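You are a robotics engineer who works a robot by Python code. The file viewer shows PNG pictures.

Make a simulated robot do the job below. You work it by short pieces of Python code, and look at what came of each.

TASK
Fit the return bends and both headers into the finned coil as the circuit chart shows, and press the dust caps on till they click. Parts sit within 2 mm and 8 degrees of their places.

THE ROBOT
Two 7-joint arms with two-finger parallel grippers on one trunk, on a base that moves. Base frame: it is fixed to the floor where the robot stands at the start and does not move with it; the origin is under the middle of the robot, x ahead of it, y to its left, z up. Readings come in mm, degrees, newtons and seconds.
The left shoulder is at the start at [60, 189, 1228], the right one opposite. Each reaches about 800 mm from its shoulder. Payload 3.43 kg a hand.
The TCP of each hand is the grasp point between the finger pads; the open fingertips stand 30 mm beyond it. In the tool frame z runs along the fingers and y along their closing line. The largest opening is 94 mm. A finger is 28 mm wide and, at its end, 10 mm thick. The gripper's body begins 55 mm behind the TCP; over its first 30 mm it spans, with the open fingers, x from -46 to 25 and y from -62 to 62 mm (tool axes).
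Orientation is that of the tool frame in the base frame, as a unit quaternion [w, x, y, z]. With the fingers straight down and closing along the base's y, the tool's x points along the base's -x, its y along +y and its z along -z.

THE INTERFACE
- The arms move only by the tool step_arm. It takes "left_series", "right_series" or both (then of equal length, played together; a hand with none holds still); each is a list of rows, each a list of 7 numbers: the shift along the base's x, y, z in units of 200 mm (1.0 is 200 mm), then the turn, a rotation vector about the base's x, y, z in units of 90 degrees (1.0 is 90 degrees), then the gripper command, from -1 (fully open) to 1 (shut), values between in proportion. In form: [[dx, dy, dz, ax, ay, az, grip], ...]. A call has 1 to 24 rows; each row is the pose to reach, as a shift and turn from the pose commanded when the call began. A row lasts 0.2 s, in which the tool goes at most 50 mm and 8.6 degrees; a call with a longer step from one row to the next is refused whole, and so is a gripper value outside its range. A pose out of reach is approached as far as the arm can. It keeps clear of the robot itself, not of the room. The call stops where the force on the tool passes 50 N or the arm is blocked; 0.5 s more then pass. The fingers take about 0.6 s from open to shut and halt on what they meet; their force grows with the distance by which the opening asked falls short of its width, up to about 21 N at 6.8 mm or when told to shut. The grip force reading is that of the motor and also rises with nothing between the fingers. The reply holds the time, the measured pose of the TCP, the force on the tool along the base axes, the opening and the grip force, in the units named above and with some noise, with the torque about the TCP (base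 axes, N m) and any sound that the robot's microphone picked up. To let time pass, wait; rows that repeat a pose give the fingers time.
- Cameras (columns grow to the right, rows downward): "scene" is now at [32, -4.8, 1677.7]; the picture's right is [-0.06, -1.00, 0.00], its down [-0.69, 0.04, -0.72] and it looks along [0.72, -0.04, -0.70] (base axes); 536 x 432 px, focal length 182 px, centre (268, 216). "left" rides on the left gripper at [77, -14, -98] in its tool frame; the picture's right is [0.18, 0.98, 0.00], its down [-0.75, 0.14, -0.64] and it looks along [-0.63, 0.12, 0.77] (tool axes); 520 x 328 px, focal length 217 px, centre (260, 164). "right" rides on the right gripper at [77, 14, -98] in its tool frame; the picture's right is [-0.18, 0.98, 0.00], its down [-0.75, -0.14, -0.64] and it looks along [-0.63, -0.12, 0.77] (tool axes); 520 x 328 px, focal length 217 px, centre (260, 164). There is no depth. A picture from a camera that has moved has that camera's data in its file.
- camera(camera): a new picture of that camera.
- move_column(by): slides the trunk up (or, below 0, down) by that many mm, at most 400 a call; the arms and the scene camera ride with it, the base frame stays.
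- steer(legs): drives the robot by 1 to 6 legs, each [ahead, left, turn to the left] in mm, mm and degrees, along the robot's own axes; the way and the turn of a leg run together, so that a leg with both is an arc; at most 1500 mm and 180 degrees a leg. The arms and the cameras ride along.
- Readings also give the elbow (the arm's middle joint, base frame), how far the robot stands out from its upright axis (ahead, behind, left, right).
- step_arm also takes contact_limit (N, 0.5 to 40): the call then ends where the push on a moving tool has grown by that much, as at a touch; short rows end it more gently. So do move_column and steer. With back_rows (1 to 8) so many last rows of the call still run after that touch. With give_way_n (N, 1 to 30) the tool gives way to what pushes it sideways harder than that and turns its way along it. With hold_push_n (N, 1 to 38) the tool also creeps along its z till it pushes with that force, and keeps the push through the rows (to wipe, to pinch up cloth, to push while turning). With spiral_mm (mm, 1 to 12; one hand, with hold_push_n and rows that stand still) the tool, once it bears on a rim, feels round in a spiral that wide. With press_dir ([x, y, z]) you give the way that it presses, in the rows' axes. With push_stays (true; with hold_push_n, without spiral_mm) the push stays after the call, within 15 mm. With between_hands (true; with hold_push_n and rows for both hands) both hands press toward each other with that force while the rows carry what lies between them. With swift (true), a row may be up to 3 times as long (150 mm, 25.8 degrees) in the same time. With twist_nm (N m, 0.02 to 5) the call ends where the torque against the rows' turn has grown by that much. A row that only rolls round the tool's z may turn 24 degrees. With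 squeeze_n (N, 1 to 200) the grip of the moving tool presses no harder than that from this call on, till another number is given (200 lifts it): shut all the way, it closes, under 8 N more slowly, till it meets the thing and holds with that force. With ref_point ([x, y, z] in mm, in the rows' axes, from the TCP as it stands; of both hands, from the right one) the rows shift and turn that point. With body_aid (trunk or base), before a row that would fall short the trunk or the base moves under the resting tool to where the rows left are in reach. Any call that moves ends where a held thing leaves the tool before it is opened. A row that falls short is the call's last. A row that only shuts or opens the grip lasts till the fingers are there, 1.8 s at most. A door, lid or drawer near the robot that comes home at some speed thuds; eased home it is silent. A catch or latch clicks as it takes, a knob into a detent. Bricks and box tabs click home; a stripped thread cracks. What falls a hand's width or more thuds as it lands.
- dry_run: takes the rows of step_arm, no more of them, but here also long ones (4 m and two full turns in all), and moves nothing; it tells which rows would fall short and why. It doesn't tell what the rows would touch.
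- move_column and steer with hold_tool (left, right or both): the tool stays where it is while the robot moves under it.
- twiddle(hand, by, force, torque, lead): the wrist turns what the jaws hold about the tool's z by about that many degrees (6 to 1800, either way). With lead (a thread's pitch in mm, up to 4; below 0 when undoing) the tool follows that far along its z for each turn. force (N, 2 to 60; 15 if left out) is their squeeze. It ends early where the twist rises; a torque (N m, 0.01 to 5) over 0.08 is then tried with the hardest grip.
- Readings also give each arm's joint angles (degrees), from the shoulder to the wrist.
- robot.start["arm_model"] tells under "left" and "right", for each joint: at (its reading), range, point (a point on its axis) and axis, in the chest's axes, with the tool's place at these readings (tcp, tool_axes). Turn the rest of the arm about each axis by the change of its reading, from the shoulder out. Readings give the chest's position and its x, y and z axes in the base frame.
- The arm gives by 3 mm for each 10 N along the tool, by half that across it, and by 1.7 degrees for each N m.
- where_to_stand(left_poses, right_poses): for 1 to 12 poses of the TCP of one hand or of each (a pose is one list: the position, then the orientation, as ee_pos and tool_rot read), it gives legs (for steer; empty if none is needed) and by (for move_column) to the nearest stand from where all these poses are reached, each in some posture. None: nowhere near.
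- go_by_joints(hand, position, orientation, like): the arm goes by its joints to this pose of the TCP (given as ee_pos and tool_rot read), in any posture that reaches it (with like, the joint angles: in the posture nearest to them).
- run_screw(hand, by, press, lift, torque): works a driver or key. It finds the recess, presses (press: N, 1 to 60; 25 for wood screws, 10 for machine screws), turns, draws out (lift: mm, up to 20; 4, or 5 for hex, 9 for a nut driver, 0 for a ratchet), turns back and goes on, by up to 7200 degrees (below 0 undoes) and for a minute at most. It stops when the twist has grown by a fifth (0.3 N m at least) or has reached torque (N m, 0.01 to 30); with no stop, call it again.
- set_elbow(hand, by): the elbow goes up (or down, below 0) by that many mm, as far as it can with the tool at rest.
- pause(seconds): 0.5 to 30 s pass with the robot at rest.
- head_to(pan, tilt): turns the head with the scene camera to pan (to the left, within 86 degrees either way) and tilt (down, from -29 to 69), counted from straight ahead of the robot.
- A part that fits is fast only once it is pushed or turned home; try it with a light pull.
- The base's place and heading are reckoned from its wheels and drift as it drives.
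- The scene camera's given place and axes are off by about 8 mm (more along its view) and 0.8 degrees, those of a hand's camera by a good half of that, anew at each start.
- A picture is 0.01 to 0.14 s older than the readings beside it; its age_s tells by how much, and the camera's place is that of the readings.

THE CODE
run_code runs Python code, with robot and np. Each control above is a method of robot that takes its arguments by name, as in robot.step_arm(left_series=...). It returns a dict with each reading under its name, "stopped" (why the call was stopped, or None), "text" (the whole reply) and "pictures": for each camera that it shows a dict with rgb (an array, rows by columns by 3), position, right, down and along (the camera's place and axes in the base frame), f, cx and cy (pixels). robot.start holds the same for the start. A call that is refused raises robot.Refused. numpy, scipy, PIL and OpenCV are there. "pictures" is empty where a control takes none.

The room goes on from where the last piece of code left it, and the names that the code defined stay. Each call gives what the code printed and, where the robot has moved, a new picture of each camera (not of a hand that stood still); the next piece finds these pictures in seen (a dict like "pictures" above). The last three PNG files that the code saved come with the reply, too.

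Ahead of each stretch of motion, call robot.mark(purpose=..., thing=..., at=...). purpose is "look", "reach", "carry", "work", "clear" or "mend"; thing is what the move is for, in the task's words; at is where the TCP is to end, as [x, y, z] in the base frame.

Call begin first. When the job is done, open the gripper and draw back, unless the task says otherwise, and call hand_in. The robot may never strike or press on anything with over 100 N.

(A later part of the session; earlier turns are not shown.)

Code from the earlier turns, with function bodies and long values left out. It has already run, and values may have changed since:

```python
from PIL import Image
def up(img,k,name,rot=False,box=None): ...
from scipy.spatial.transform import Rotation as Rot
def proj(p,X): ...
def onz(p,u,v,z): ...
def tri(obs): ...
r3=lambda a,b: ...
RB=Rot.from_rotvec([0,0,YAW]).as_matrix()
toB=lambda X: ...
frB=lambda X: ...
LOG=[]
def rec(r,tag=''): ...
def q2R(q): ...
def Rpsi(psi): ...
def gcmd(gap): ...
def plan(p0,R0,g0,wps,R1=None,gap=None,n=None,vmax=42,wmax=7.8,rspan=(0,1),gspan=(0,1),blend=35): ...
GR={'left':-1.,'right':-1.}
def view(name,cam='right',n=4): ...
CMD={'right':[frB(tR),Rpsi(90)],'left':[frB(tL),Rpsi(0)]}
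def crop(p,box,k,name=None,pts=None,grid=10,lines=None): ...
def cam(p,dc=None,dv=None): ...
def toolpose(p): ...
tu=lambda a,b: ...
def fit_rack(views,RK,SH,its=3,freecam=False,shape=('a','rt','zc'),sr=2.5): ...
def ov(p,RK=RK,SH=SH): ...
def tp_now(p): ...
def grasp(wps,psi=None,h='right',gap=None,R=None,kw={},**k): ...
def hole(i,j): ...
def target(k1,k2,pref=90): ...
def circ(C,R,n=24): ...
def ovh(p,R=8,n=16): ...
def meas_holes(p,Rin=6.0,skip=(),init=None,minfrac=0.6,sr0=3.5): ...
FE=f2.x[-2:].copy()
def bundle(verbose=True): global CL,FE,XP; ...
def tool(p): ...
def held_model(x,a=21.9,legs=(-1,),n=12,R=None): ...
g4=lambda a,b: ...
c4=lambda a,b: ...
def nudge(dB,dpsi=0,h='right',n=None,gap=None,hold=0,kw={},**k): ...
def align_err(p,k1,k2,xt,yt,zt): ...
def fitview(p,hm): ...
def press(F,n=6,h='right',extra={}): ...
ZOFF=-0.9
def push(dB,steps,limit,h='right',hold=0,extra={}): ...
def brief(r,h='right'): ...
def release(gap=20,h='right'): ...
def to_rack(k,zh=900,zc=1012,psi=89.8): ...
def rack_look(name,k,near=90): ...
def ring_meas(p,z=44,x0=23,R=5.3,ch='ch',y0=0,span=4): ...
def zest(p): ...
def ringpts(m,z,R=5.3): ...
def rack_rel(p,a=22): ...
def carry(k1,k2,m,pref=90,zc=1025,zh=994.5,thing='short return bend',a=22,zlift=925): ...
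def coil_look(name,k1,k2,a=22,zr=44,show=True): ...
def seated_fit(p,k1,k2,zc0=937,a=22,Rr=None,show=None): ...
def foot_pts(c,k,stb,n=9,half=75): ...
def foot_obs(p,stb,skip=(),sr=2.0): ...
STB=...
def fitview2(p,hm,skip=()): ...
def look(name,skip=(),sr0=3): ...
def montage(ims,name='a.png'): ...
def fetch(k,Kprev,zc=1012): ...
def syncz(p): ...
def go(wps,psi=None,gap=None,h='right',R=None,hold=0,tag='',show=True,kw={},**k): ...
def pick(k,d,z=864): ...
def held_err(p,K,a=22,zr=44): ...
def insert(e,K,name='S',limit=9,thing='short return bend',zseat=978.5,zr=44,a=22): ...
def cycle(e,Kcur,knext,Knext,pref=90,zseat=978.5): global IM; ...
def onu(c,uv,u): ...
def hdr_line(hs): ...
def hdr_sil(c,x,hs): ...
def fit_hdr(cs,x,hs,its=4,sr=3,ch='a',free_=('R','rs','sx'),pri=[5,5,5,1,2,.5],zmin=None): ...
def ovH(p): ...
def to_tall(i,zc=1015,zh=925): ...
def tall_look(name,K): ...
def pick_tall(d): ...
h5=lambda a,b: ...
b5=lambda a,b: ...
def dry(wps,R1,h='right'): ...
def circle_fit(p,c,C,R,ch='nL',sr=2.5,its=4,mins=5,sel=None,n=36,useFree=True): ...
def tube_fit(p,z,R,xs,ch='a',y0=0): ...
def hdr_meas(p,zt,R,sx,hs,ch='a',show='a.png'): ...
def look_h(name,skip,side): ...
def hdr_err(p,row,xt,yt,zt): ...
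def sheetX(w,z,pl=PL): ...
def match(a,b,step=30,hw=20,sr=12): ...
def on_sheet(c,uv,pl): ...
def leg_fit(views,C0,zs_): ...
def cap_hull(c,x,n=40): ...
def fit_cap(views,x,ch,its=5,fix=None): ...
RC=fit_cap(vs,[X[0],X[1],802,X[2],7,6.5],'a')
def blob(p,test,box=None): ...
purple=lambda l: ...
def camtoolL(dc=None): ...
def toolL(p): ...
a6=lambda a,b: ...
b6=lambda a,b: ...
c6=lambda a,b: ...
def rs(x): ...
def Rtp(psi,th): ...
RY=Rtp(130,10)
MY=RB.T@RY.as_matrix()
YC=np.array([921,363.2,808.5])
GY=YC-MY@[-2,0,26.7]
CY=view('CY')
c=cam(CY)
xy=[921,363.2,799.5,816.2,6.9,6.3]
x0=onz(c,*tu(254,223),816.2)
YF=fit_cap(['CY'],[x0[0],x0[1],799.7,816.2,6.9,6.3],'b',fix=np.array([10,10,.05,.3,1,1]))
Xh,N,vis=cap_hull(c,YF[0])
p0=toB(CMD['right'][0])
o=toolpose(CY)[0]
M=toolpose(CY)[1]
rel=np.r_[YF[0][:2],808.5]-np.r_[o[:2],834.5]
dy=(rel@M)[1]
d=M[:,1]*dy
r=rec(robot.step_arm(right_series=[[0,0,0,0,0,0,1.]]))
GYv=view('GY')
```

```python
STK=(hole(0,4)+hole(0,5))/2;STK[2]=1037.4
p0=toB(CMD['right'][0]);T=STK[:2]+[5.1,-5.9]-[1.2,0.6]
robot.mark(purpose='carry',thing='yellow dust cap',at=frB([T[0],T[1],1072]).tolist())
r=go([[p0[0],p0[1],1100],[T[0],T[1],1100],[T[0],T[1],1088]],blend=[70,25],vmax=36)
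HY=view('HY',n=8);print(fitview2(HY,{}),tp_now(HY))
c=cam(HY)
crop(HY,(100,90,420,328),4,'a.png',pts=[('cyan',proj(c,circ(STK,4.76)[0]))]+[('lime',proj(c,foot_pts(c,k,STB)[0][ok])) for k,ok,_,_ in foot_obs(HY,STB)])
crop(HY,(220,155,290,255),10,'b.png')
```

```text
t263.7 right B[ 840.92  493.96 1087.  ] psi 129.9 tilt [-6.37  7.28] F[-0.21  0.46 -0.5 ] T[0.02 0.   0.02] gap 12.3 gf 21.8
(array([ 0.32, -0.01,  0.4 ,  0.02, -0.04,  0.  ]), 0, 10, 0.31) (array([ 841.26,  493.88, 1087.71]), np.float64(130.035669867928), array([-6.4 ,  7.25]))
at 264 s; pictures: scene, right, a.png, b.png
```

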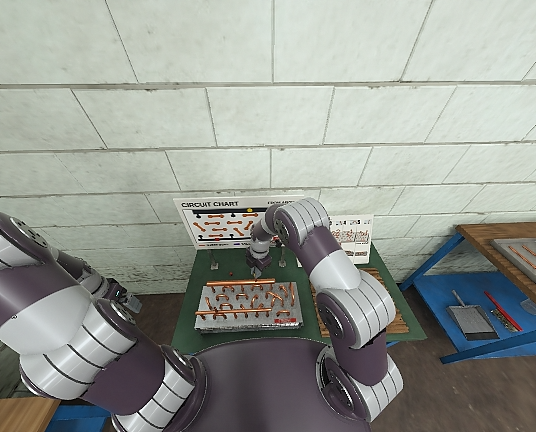

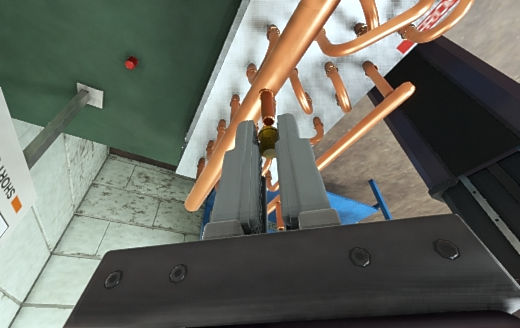

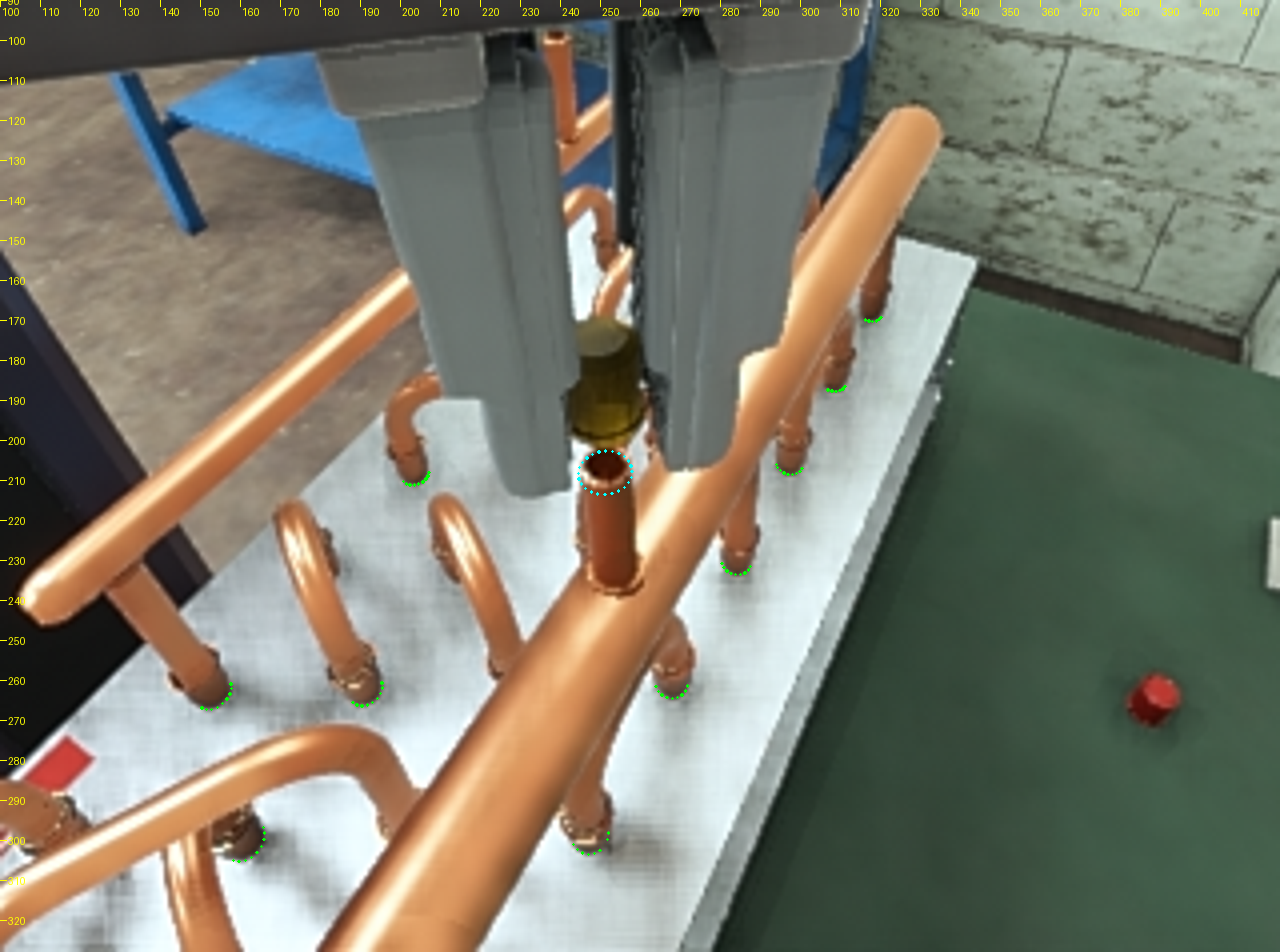

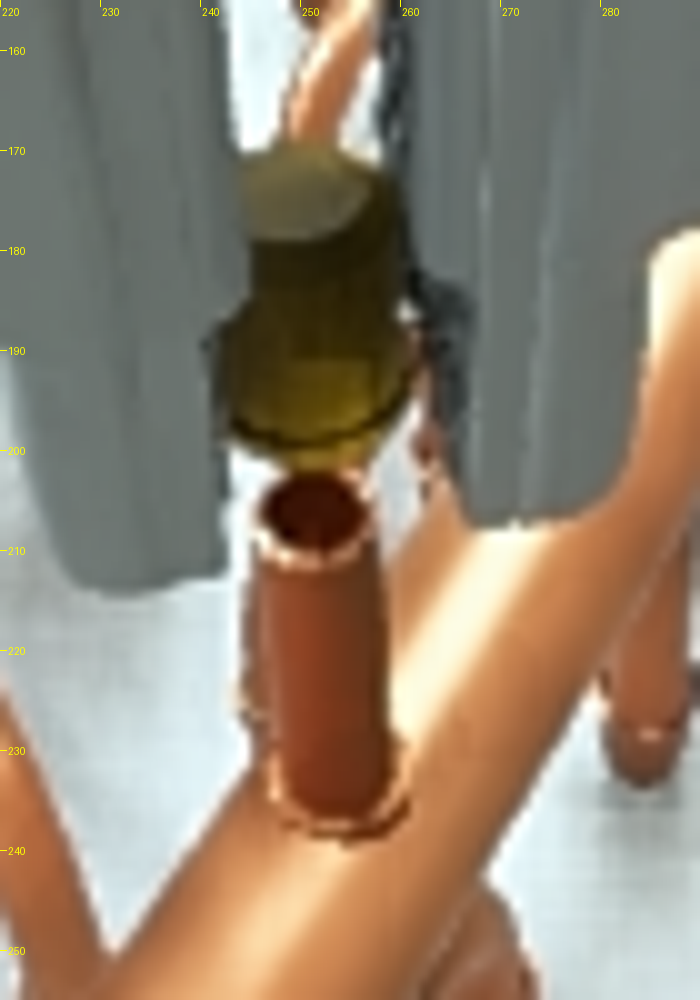

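```python
c=cam(HY);o,M=tool(HY)
x,hs,n,md=fit_hdr([(HY,c)],[*hole(0,3)[:2],994.6,89.72,0,0],dict(R=10.8,rs=4.6,sx=-66),ch='ch',free_=('R','rs'),pri=[1.5,.5,.3,.2,2,.1],zmin=960,sr=2.5);print(x,hs,n,md)
for z in(1037.4,1039.2):
    cf=circle_fit(HY,c,onz(c,*tu(251.4,206.2),z),3.9,sr=1.5,useFree=False);print(cf)
ST_=circle_fit(HY,c,onz(c,*tu(251.4,206.2),1039.2),3.9,sr=1.5,useFree=False)[0]
zb=o[2]-34.8
print('cap top centre',onz(c,*tu(249.5,174.3),zb+16.2))
hd=np.array([np.cos(np.radians(130)),np.sin(np.radians(130)),0])
print('cap bottom near edge',onz(c,*tu(251.6,201.8),zb)+6.9*hd, 'expected',o+M@[-3.3,0,26.9])
C=o+M@[-3.3,0,26.9]
pts=[('cyan',proj(c,circ(np.r_[C[:2],zb],6.9)[0])),('cyan',proj(c,circ(np.r_[C[:2],zb+16.2],4.3)[0])),('lime',proj(c,circ(ST_,3.9)[0])),('red',proj(c,hdr_sil(c,x,hs)[0]))]
crop(HY,(225,160,285,250),11,'a.png',pts=pts)
```

```text
[835.7  564.46 994.59  89.67  -0.05   0.  ] {'R': np.float64(10.009186474728603), 'rs': np.float64(5.540991469714995), 'sx': -66} [49] 0.20198488846653687
(array([ 834.57,  500.76, 1037.4 ]), np.float64(3.6553876061609896), 36, np.float64(0.1798165733533138))
(array([ 835.4 ,  499.61, 1039.2 ]), np.float64(3.602562462502016), 36, np.float64(0.17985802228015146))
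cap top centre [ 835.44  500.98 1069.11]
cap bottom near edge [ 835.64  499.14 1052.91] expected [ 836.16  499.78 1061.75]
at 264 s; pictures: a.png
```

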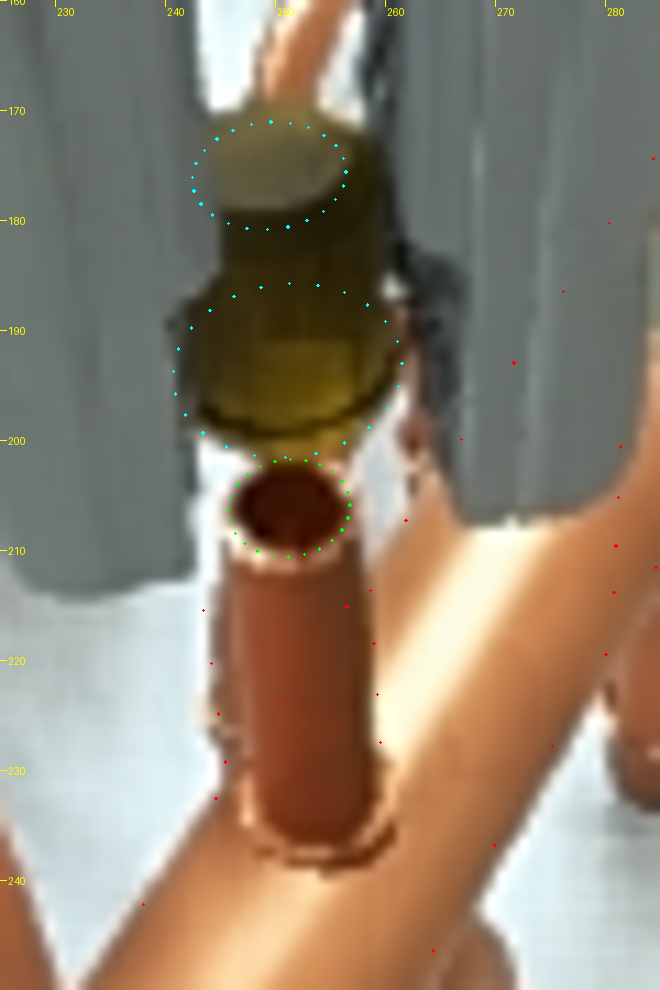

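```python
syncz(HY)
robot.mark(purpose='work',thing='yellow dust cap',at=[*CMD['right'][0][:2].tolist(),1058])
r=push([-0.55,-0.1],np.array([2,6,10,13,15.5,18,20.5,23,25.5,28,30.5,33,35.5]),9)
print(r['text'].split('head pan')[1])
SY=view('SY',n=8);print(fitview2(SY,{}),tp_now(SY))
crop(SY,(220,155,290,255),10,'a.png')
```

```text
t266.7 right B[ 839.3   491.72 1060.8 ] psi 130.0 tilt [-6.35  7.38] F[ 0.12  2.08 -3.1 ] T[ 0.03 -0.05 -0.02] gap 12.3 gf 20.9 heard: snap stopped in row 12 (right hand): the force on the tool changed by as much as was asked; the commanded pose now lies on the row's line, as far along as 
, tilt: [-3.2, 44.0]
heard: snap
stopped in row 12 (right hand): the force on the tool changed by as much as was asked; the commanded pose now lies on the row's line, as far along as the tool got
(array([-0.26, -0.89,  0.34,  0.  , -0.01, -0.02]), 0, 10, 0.27) (array([ 840.78,  493.24, 1060.38]), np.float64(130.0603902806886), array([-6.4 ,  7.26]))
at 267 s; pictures: scene, right, a.png
```

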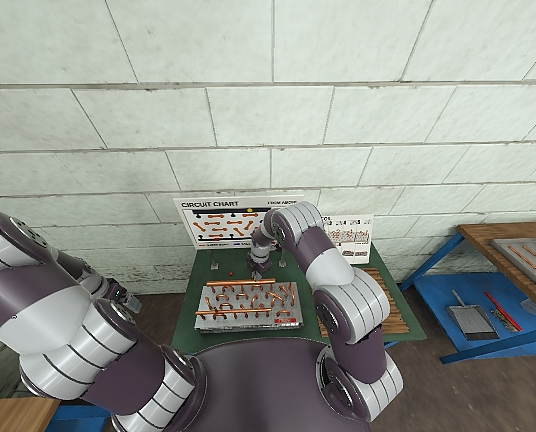

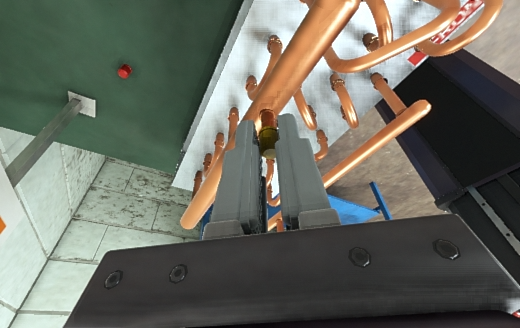

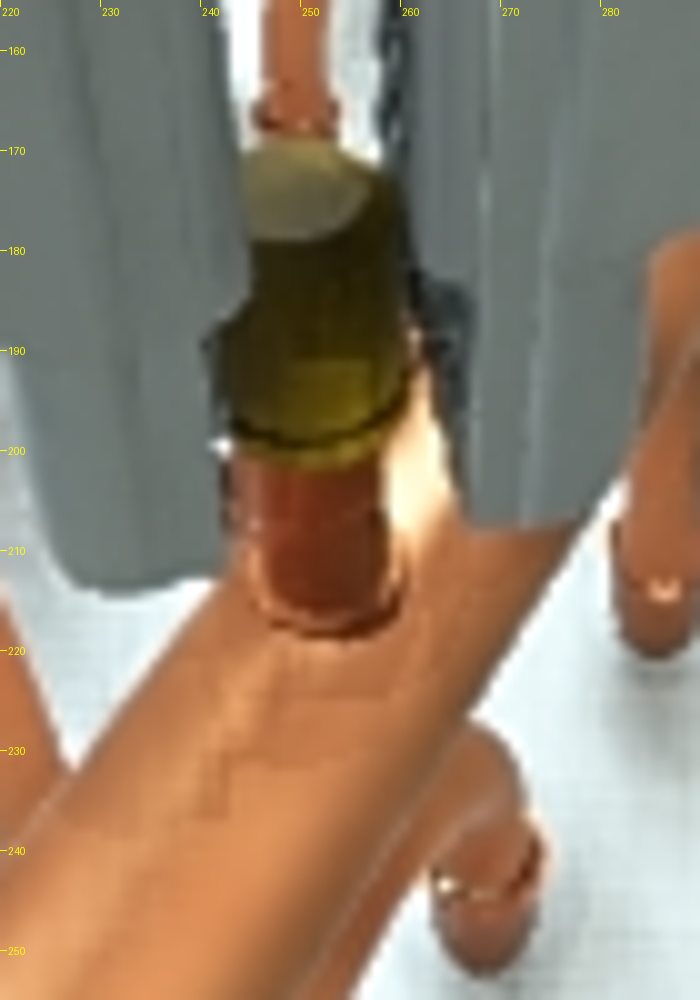

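```python
CMD['right'][0][2]=tool(SY)[0][2]-ZOFF+0.7
r=push([0,0.3],np.array([2,4,6,8,10]),14)
SY2=view('SY2',n=8);print(fitview2(SY2,{}),tp_now(SY2))
montage([crop(q,(225,160,285,230),10) for q in(SY,SY2)])
```

```text
t268.1 right B[ 840.86  492.92 1060.8 ] psi 130.2 tilt [-6.35  7.37] F[ 0.07 -0.29 -1.7 ] T[ 0.05 -0.02  0.01] gap 12.3 gf 21.3 stopped in row 5 (right hand): the force on the tool changed by as much as was asked; the commanded pose now lies on the row's line, as far along as t
(array([ 0.24, -0.  , -0.26, -0.06, -0.01, -0.02]), 0, 10, 0.29) (array([ 841.54,  493.42, 1060.3 ]), np.float64(130.0361883420124), array([-6.4 ,  7.36]))
at 268 s; pictures: scene, a.png
```

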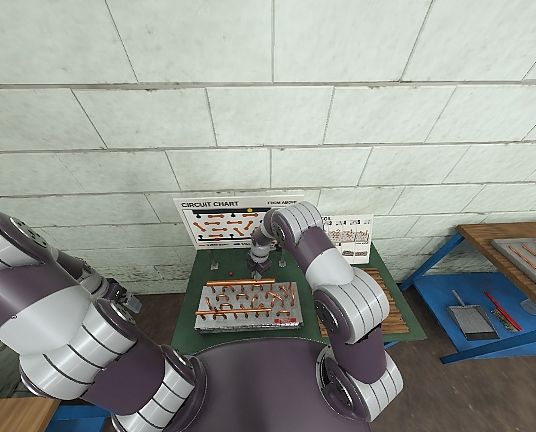

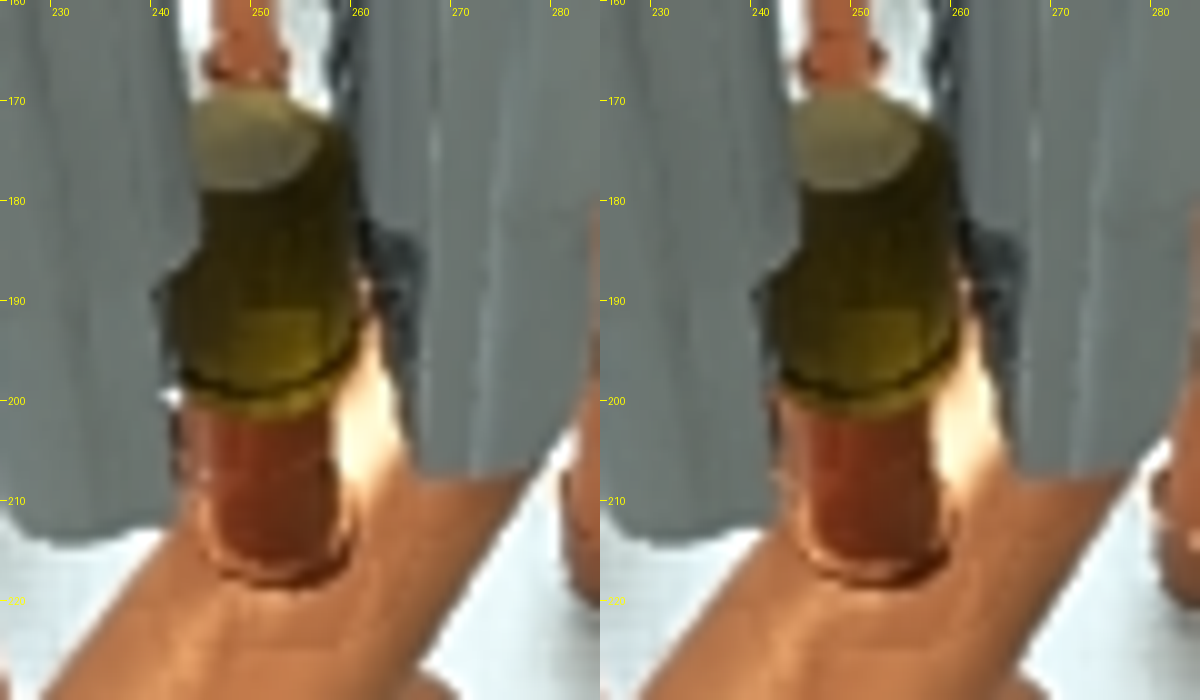

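```python
RR=Rtp(-50,10);MR=RB.T@RR.as_matrix();GRd=np.array([982.3,649.5,808.5])-MR@[-2,0,26.7];print(GRd)
pl=view('L0','left');o=np.mean([toB(q['left_ee_pos']) for t,q in LOG[-40:]],0);print(o,toB(CMD['left'][0]))
Ml=Rot.from_quat([q2R(q['left_tool_rot']).as_quat() for t,q in LOG[-40:]]).mean();print(np.degrees((Ml*CMD['left'][1].inv()).as_rotvec()))
CMD['left']=[frB(o),Ml]
STN=(hole(3,1)+hole(3,2))/2;STN[2]=1033.6;print(STN)
dry([[955,700,1090],[964,655,960],[978,654.6,885],GRd,[964,655,960],[950,655,1095],[717,658.6,1095],[717,658.6,1054]],RR,'left')
crop(pl,(280,130,520,328),5,'a.png')
```

```text
[978.05 654.56 834.45]
[ 698.13  930.54 1150.86] [ 700.  930. 1150.]
[-0.04 -0.11  0.17]
[ 721.96  653.88 1033.6 ]
every row is in reach
at 268 s; pictures: scene, a.png
```

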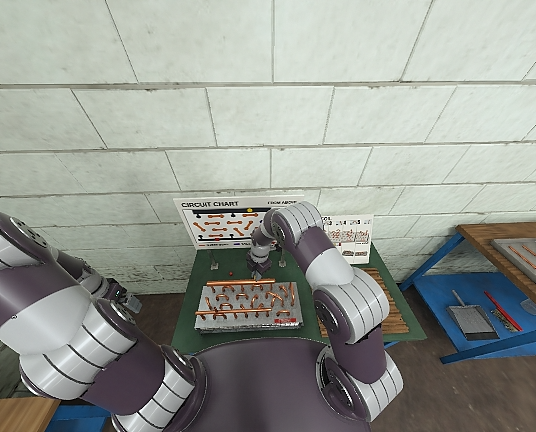

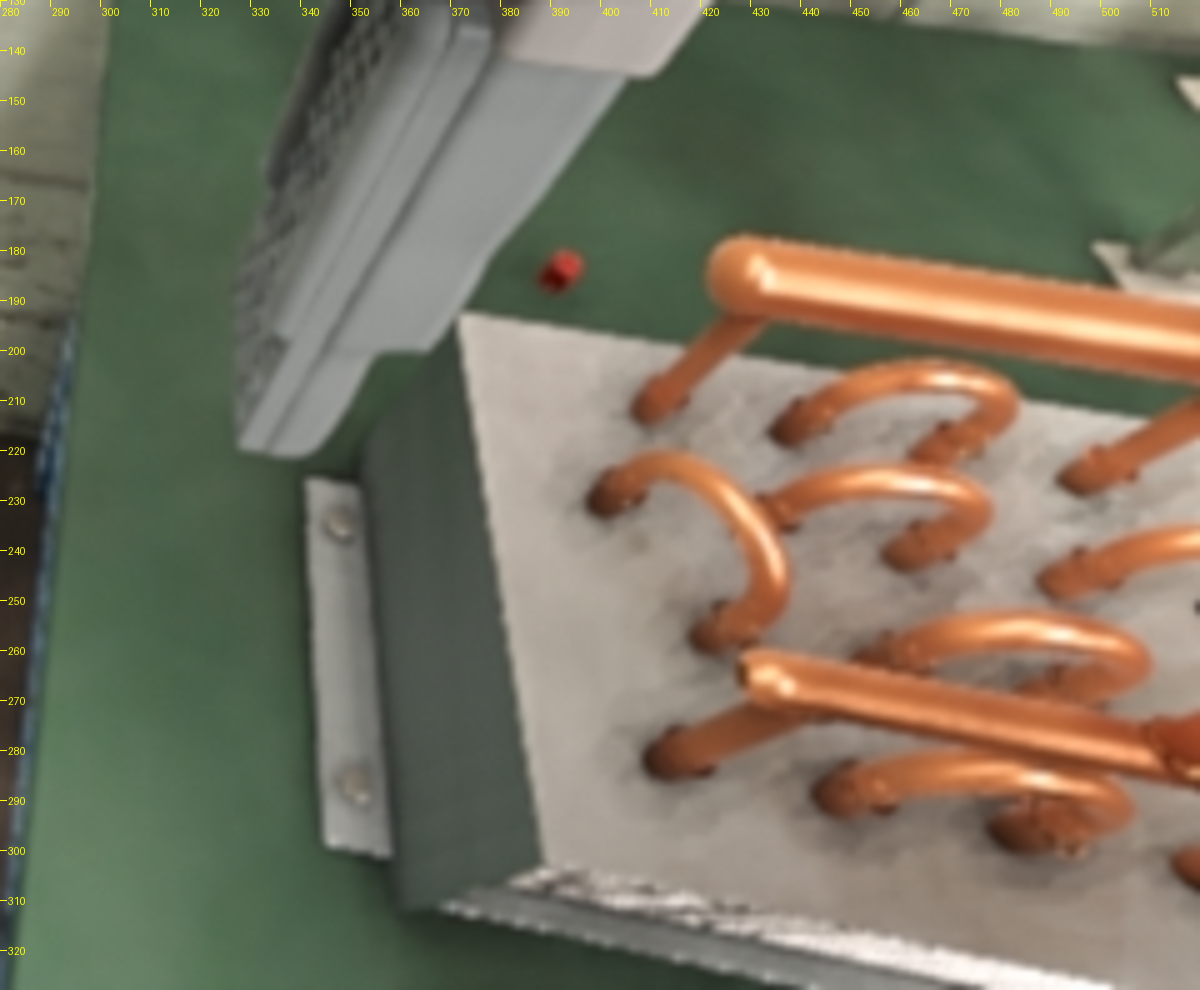

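```python
CMD['right'][0][2]=1060.9
p0=toB(CMD['right'][0]);tR=[760,270,1130];RRt=Rtp(100,15)
robot.mark(purpose='clear',thing='yellow dust cap',at=frB(tR).tolist())
release(28)
wl=[[950,700,1095],[962,655,960],[977,654.6,885]]
rl=plan(*CMD['left'],GR['left'],wl,RR,30,blend=[70,35],rspan=(0.05,0.6),gspan=(0.1,0.55),vmax=38);n=len(rl)
rr=plan(*CMD['right'],GR['right'],[[p0[0],p0[1],1115],tR],RRt,94,n=n-3,blend=25,rspan=(0.25,1),gspan=(0.3,0.9));rr+=[rr[-1]]*3
t=robot.dry_run(left_series=rl,right_series=rr)['text'];print(n,t);assert 'every row' in t
robot.mark(purpose='reach',thing='red dust cap',at=frB(GRd).tolist())
r=rec(robot.step_arm(left_series=rl,right_series=rr));brief(r);brief(r,'left');assert not r['stopped']
CMD={'right':[frB(tR),RRt],'left':[frB(wl[-1]),RR]};GR={'right':-1.,'left':gcmd(30)}
CR=view('CR','left',8);c=cam(CR);print(toolL(CR))
Xh,N,vis=cap_hull(c,RC[0]);crop(CR,(150,110,390,300),5,'a.png',pts=[('cyan',proj(c,Xh[vis]))])
V1=view('V1',n=6);up(V1['rgb'],3,'b.png',rot=True)
```

```text
19 every row is in reach
t273.4 right B[ 761.47  268.89 1129.3 ] psi 99.8 tilt [-2.8  14.76] F[0.71 0.89 0.4 ] T[-0.01 -0.02  0.01] gap 91.7 gf 0.1
t273.4 left B[976.25 653.35 885.1 ] psi -49.8 tilt [ 6.43 -7.51] F[ 0.41 -0.    0.4 ] T[-0.01 -0.02  0.02] gap 30.0 gf 0.0
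(array([977.02, 653.63, 884.26]), array([[-0.64,  0.76,  0.11],
       [ 0.75,  0.65, -0.13],
       [-0.17,  0.  , -0.98]]))
at 273 s; pictures: scene, right, left, a.png, b.png
```

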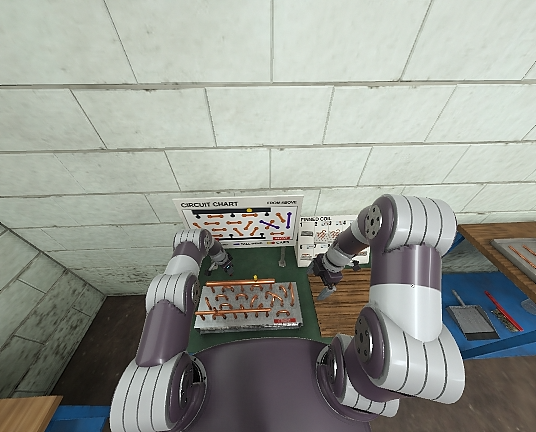

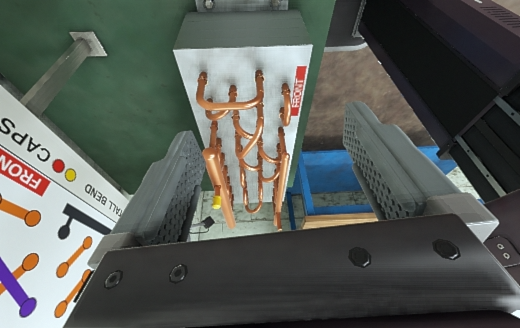

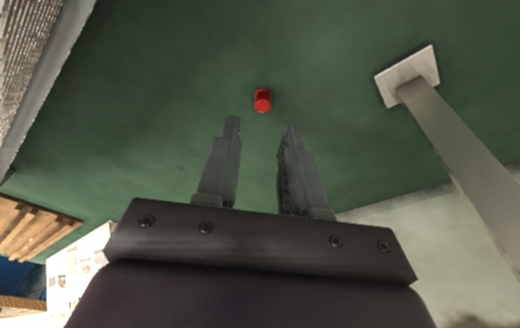

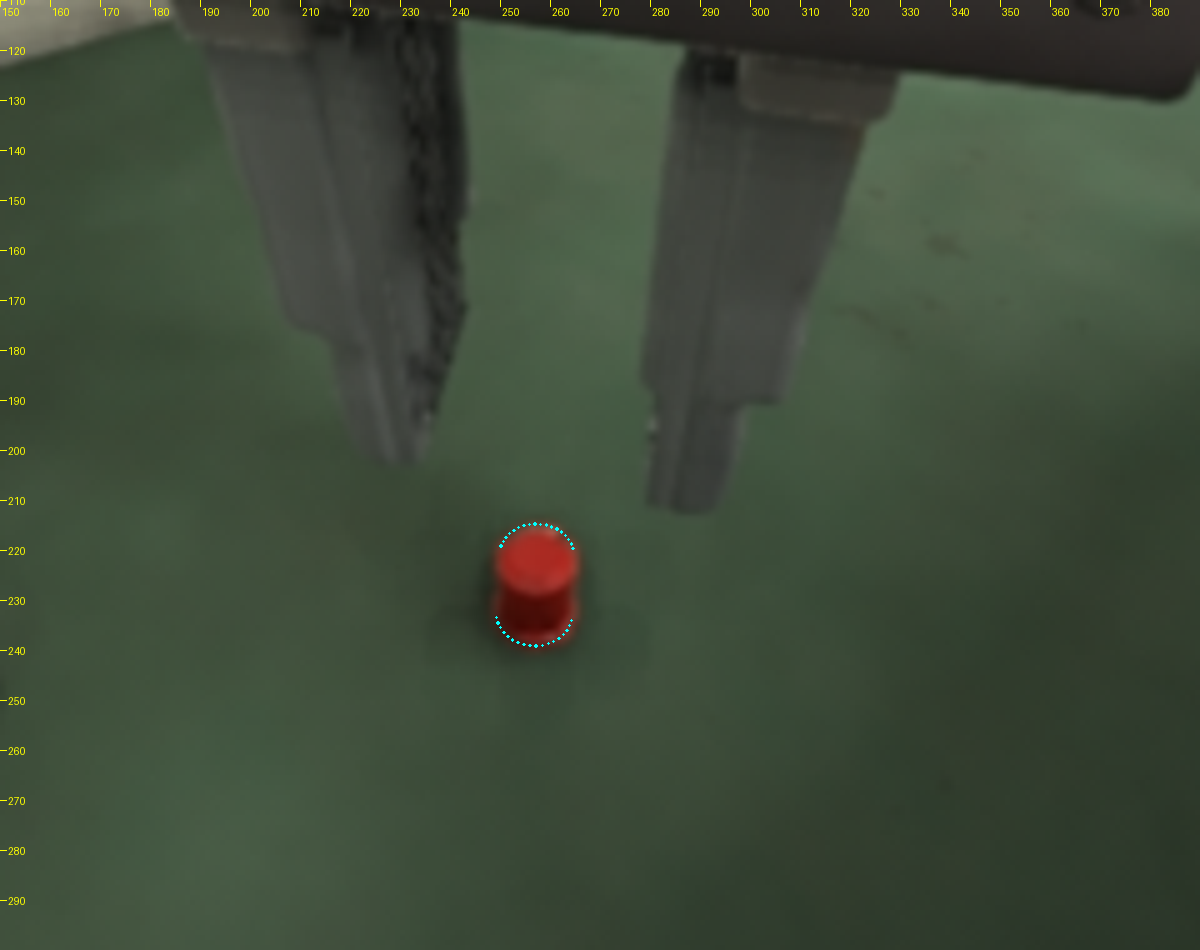

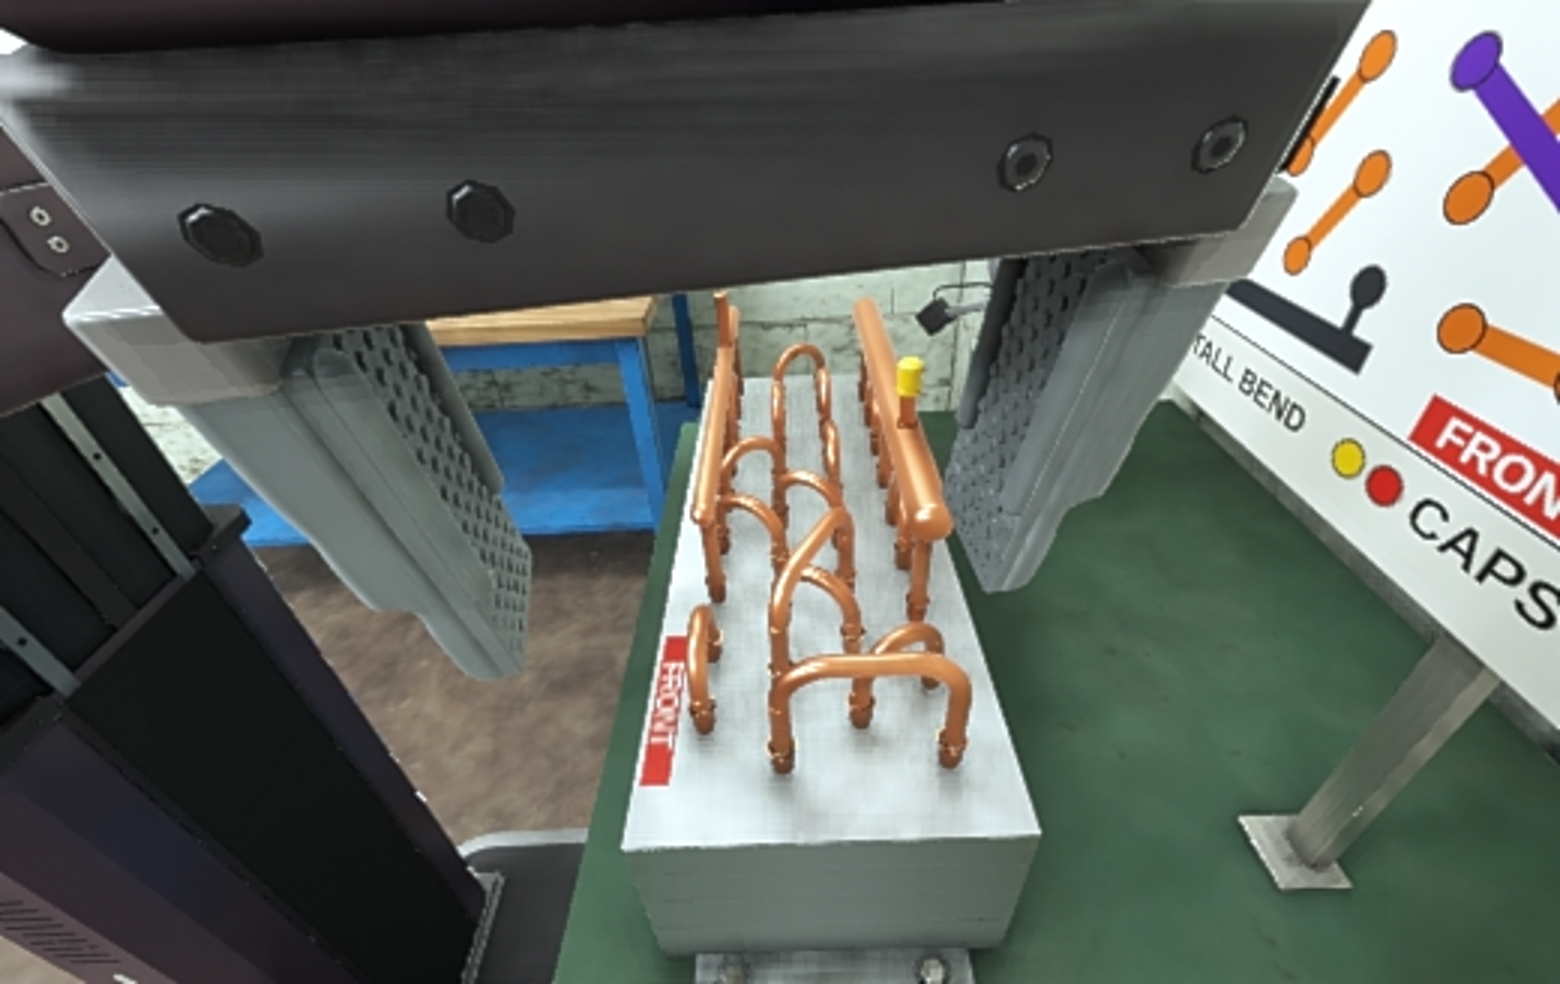

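```python
ctl=camtoolL();print([np.round(np.array([520,328])-proj(ctl,[FE[1],sy*(15+FE[0]),30]),1) for sy in(1,-1)])
RF=fit_cap(['CR'],RC[0],'a',fix=np.array([10,10,.05,.3,1,1]));print(RF)
o,M=toolL(CR);rel=np.r_[RF[0][:2],808.5]-np.r_[o[:2],834.5];print('cap in tool',rel@M)
t=rel@M;d=M[:,1]*t[1]+M[:,0]*(t[0]+3)*0.7;print(d)
p0=toB(CMD['left'][0])
r=go([[p0[0]+d[0],p0[1]+d[1],835.0]],h='left',n=10,kw=dict(contact_limit=6))
assert not r['stopped']
r=rec(robot.step_arm(left_series=[[0,0,0,0,0,0,1.]]));GR['left']=1.;brief(r,'left')
GRv=view('GR','left',8);print(toolL(GRv)[0])
im=crop(GRv,(220,140,300,230),10);Image.fromarray(np.clip(np.array(im)*1.8,0,255).astype(np.uint8)).save('a.png')
```

```text
[array([233.9, 203.6]), array([279.6, 211.5])]
(array([981.91, 649.45, 799.31, 815.59,   7.25,   6.37]), [36], np.float64(0.12116025067497295))
cap in tool [-1.77  0.99 26.71]
[ 0.21  1.29 -0.15]
t276.0 left B[977.1  655.82 834.4 ] psi -49.8 tilt [ 6.28 -7.59] F[-1.08 -1.08  0.2 ] T[0.02 0.   0.02] gap 30.0 gf 0.1
t276.5 left B[977.24 655.65 834.3 ] psi -49.8 tilt [ 6.28 -7.59] F[0.46 0.21 0.2 ] T[ 0.   -0.01 -0.03] gap 12.1 gf 20.8 left_mean force: [0.25, -0.02, -0.07]
[975.22 655.64 834.05]
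at 277 s; pictures: scene, left, a.png
```

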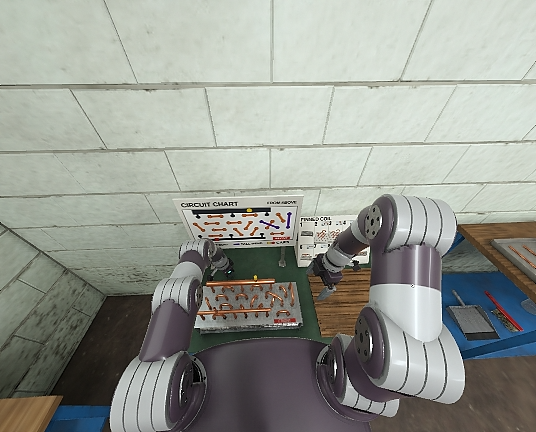

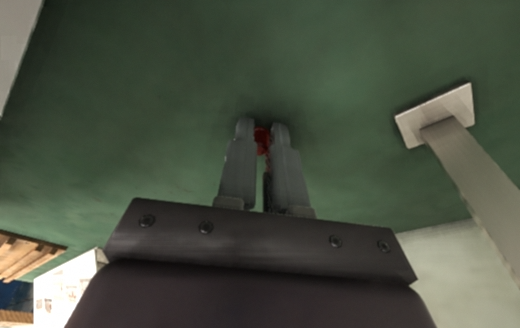

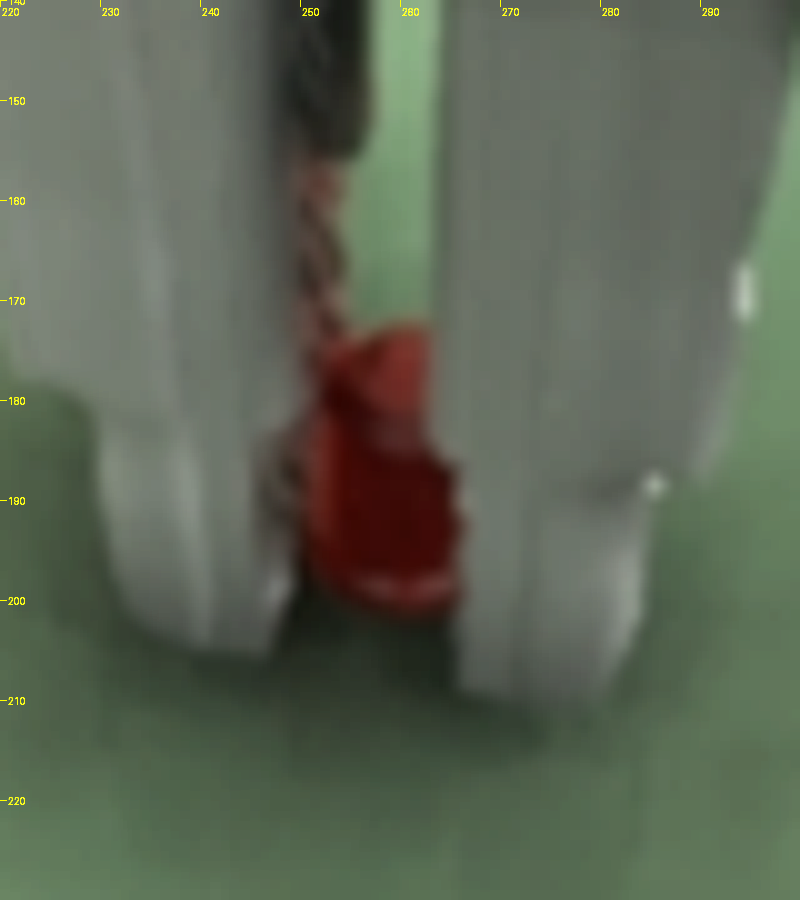

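```python
print(fitview2(V1,{}))
print('thin stub',tri([(cam(V1),*r3(721,296)),(cam(HY),*tu(239.1,99.3))]),STN)
p0=toB(CMD['left'][0]);T=STN[:2]-(MR@[-2.6,0,26.7])[:2]
robot.mark(purpose='carry',thing='red dust cap',at=frB([T[0],T[1],1054]).tolist())
r=go([[p0[0],p0[1],880],[960,655.5,965],[950,656,1105],[T[0],T[1],1105],[T[0],T[1],1082.5]],h='left',blend=[20,30,60,22],vmax=40)
HR=view('HR','left',8);print(toolL(HR)[0])
c=cam(HR)
crop(HR,(100,90,420,328),4,'a.png',pts=[('cyan',proj(c,circ(STN,4.76)[0]))]+[('lime',proj(c,foot_pts(c,k,STB)[0][ok])) for k,ok,_,_ in foot_obs(HR,STB)])
crop(HR,(225,155,295,255),10,'b.png')
```

```text
(array([-0.14, -0.09, -0.24,  0.02, -0.02,  0.07]), 0, 12, 0.23)
thin stub (array([ 722.45,  653.98, 1032.13]), [array([0.1, 0.3]), array([-0.1, -0.5])]) [ 721.96  653.88 1033.6 ]
t280.4 left B[ 717.75  659.17 1082.7 ] psi -49.8 tilt [ 6.28 -7.59] F[-0.05 -0.22  0.4 ] T[ 0.02 -0.03 -0.03] gap 12.1 gf 20.6
[ 717.16  658.79 1083.03]
at 280 s; pictures: scene, left, a.png, b.png
```

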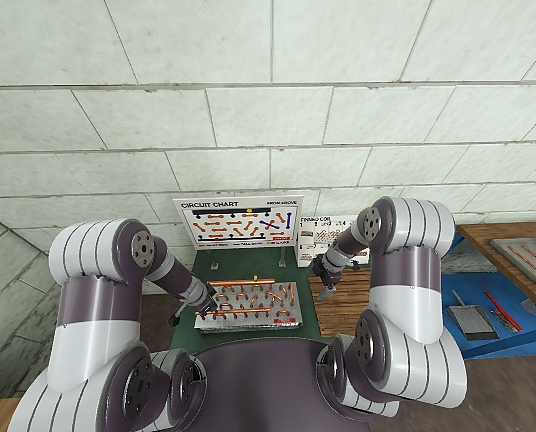

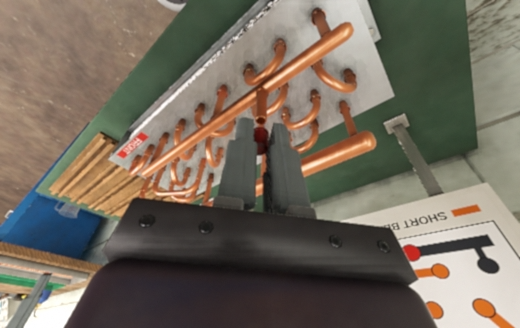

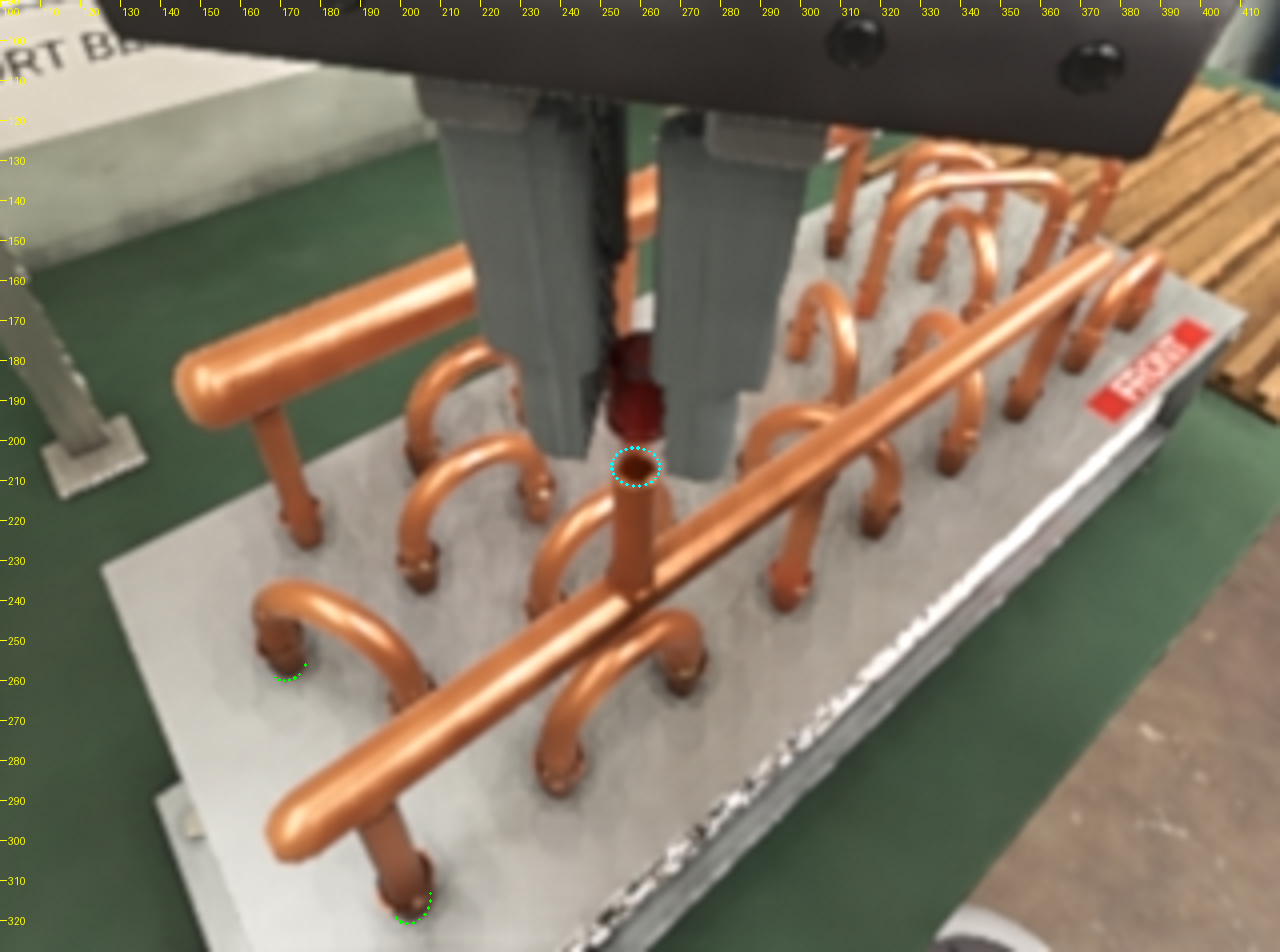

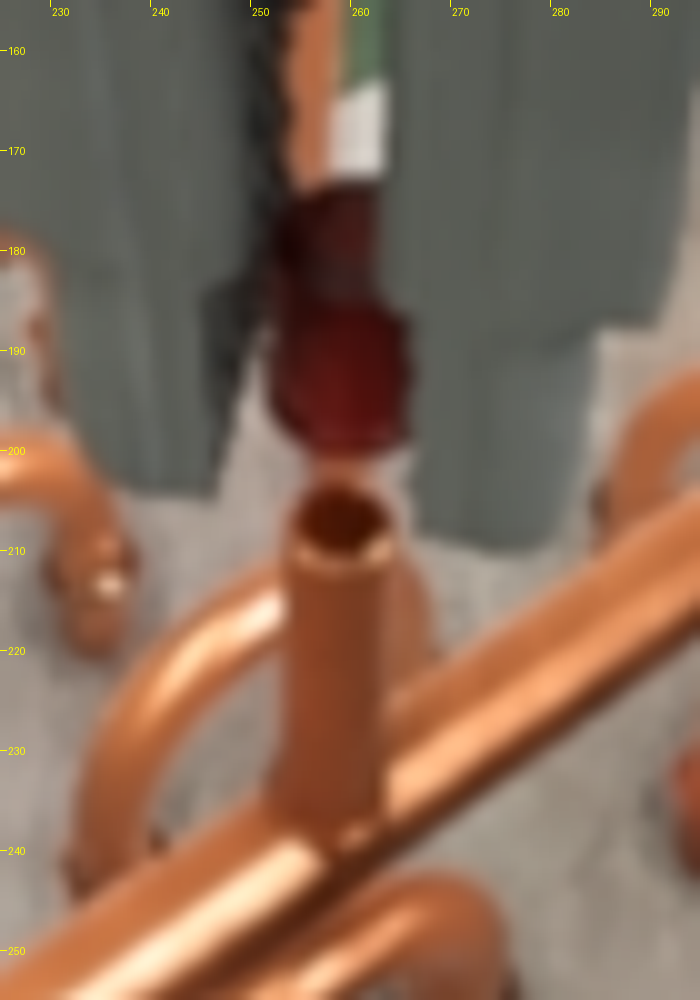

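```python
o,M=toolL(HR);c=cam(HR);zb=o[2]-34.3
for z in(1032.6,1033.6): print(circle_fit(HR,c,onz(c,*tu(259.1,207.1),z),3.7,sr=1.5,useFree=False,mins=3))
ST_=circle_fit(HR,c,onz(c,*tu(259.1,207.1),1033.4),3.7,sr=1.5,useFree=False,mins=3)[0]
C=o+M@[-2.6,0,26.7];print('expected cap',C)
cf=circle_fit(HR,c,np.r_[C[:2],zb],6.9,sr=2,useFree=False,mins=3,sel=lambda N:(N@(-M[:,0])<-0.25)&(N@M[:,1]>-0.3)|(N@M[:,1]>0.8));print(cf)
# the same from the grasp picture, where the cap stood on the bench
og,Mg=toolL(GRv);cg=cam(GRv);hd=np.array([np.cos(np.radians(-50)),np.sin(np.radians(-50)),0])
Cg=onz(cg,*tu(260.4,201.6),og[2]-34.3)+6.9*hd;print('in tool',(Cg-og)@Mg,(np.r_[C[:2],zb]-o)@M)
pts=[('cyan',proj(c,circ(np.r_[C[:2],zb],6.9)[0])),('cyan',proj(c,circ(np.r_[C[:2],zb+16],6.4)[0])),('yellow',proj(c,circ(np.r_[C[:2],zb+17.8],4.3)[0])),('lime',proj(c,circ(ST_,3.9)[0]))]
V2=view('V2',n=8)
montage([crop(HR,(235,160,285,245),11,pts=pts),crop(V2,(215,75,265,135),12)])
```

```text
(array([ 722.31,  653.54, 1032.6 ]), np.float64(3.422765141167965), 36, np.float64(0.12333630930262458))
(array([ 721.71,  654.08, 1033.6 ]), np.float64(3.397824711568475), 36, np.float64(0.12333490556272766))
expected cap [ 721.74  653.3  1057.18]
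(array([ 721.41,  653.21, 1048.73]), np.float64(7.040925567727081), 14, np.float64(0.19310004613313966))
in tool [-0.42 -1.41 34.88] [-1.15  0.01 35.02]
at 280 s; pictures: a.png
```

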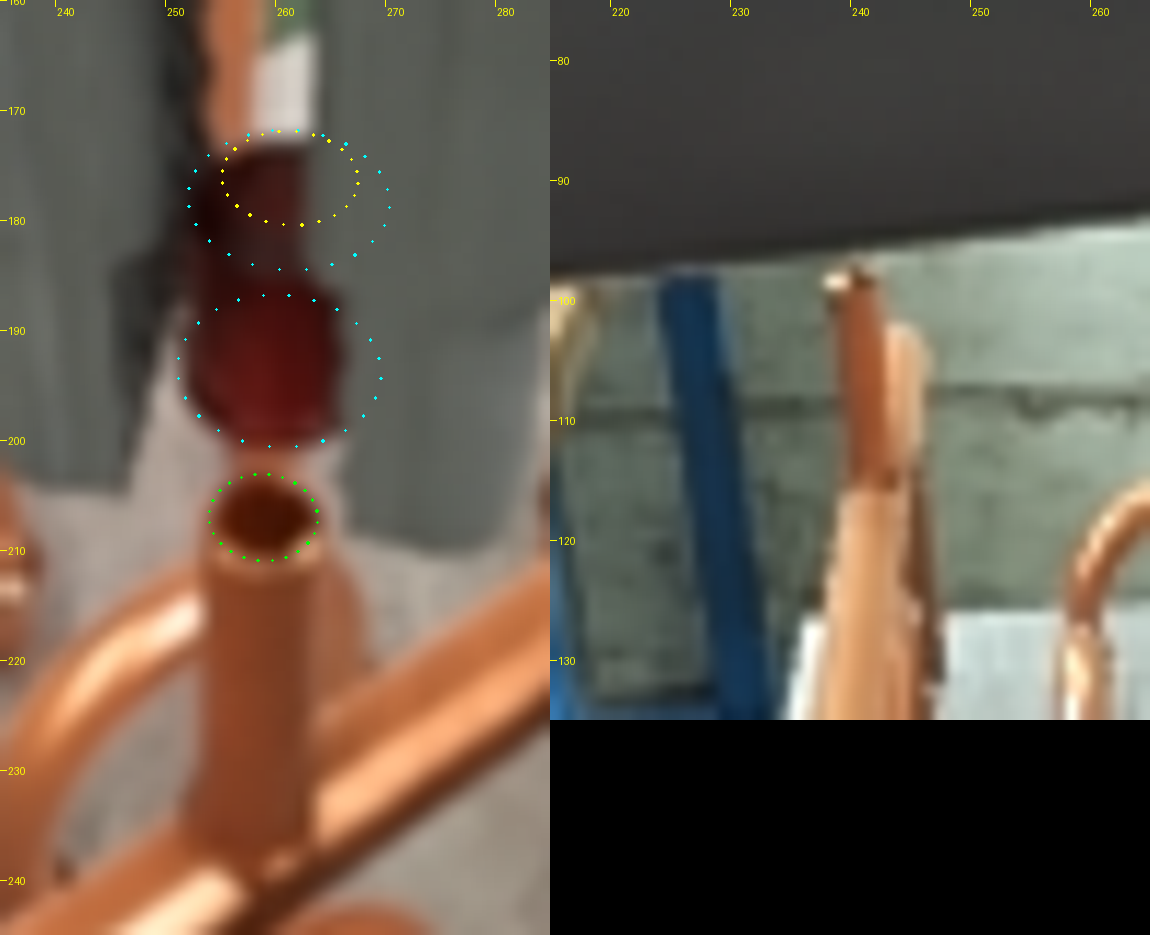

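```python
robot.mark(purpose='work',thing='red dust cap',at=[*CMD['left'][0][:2].tolist(),1054])
r=push([0.5,0.35],np.array([2,6,10,13,15.5,18,20.5,23,25.5,28,30.5,33,35.5,38]),11,h='left')
SR=view('SR','left',8);print(toolL(SR)[0]);V3=view('V3',n=8)
montage([crop(SR,(235,160,285,245),11),crop(V3,(215,75,265,135),12)])
```

```text
t283.4 left B[ 717.16  658.62 1055.1 ] psi -49.8 tilt [ 6.43 -7.51] F[-1.13  1.27  4.8 ] T[0.03 0.07 0.01] gap 12.1 gf 20.9 heard: snap stopped in row 13 (left hand): the force on the tool changed by as much as was asked; the commanded pose now lies on the row's line, as far along as t
[ 717.69  658.82 1053.84]
at 283 s; pictures: scene, left, a.png
```

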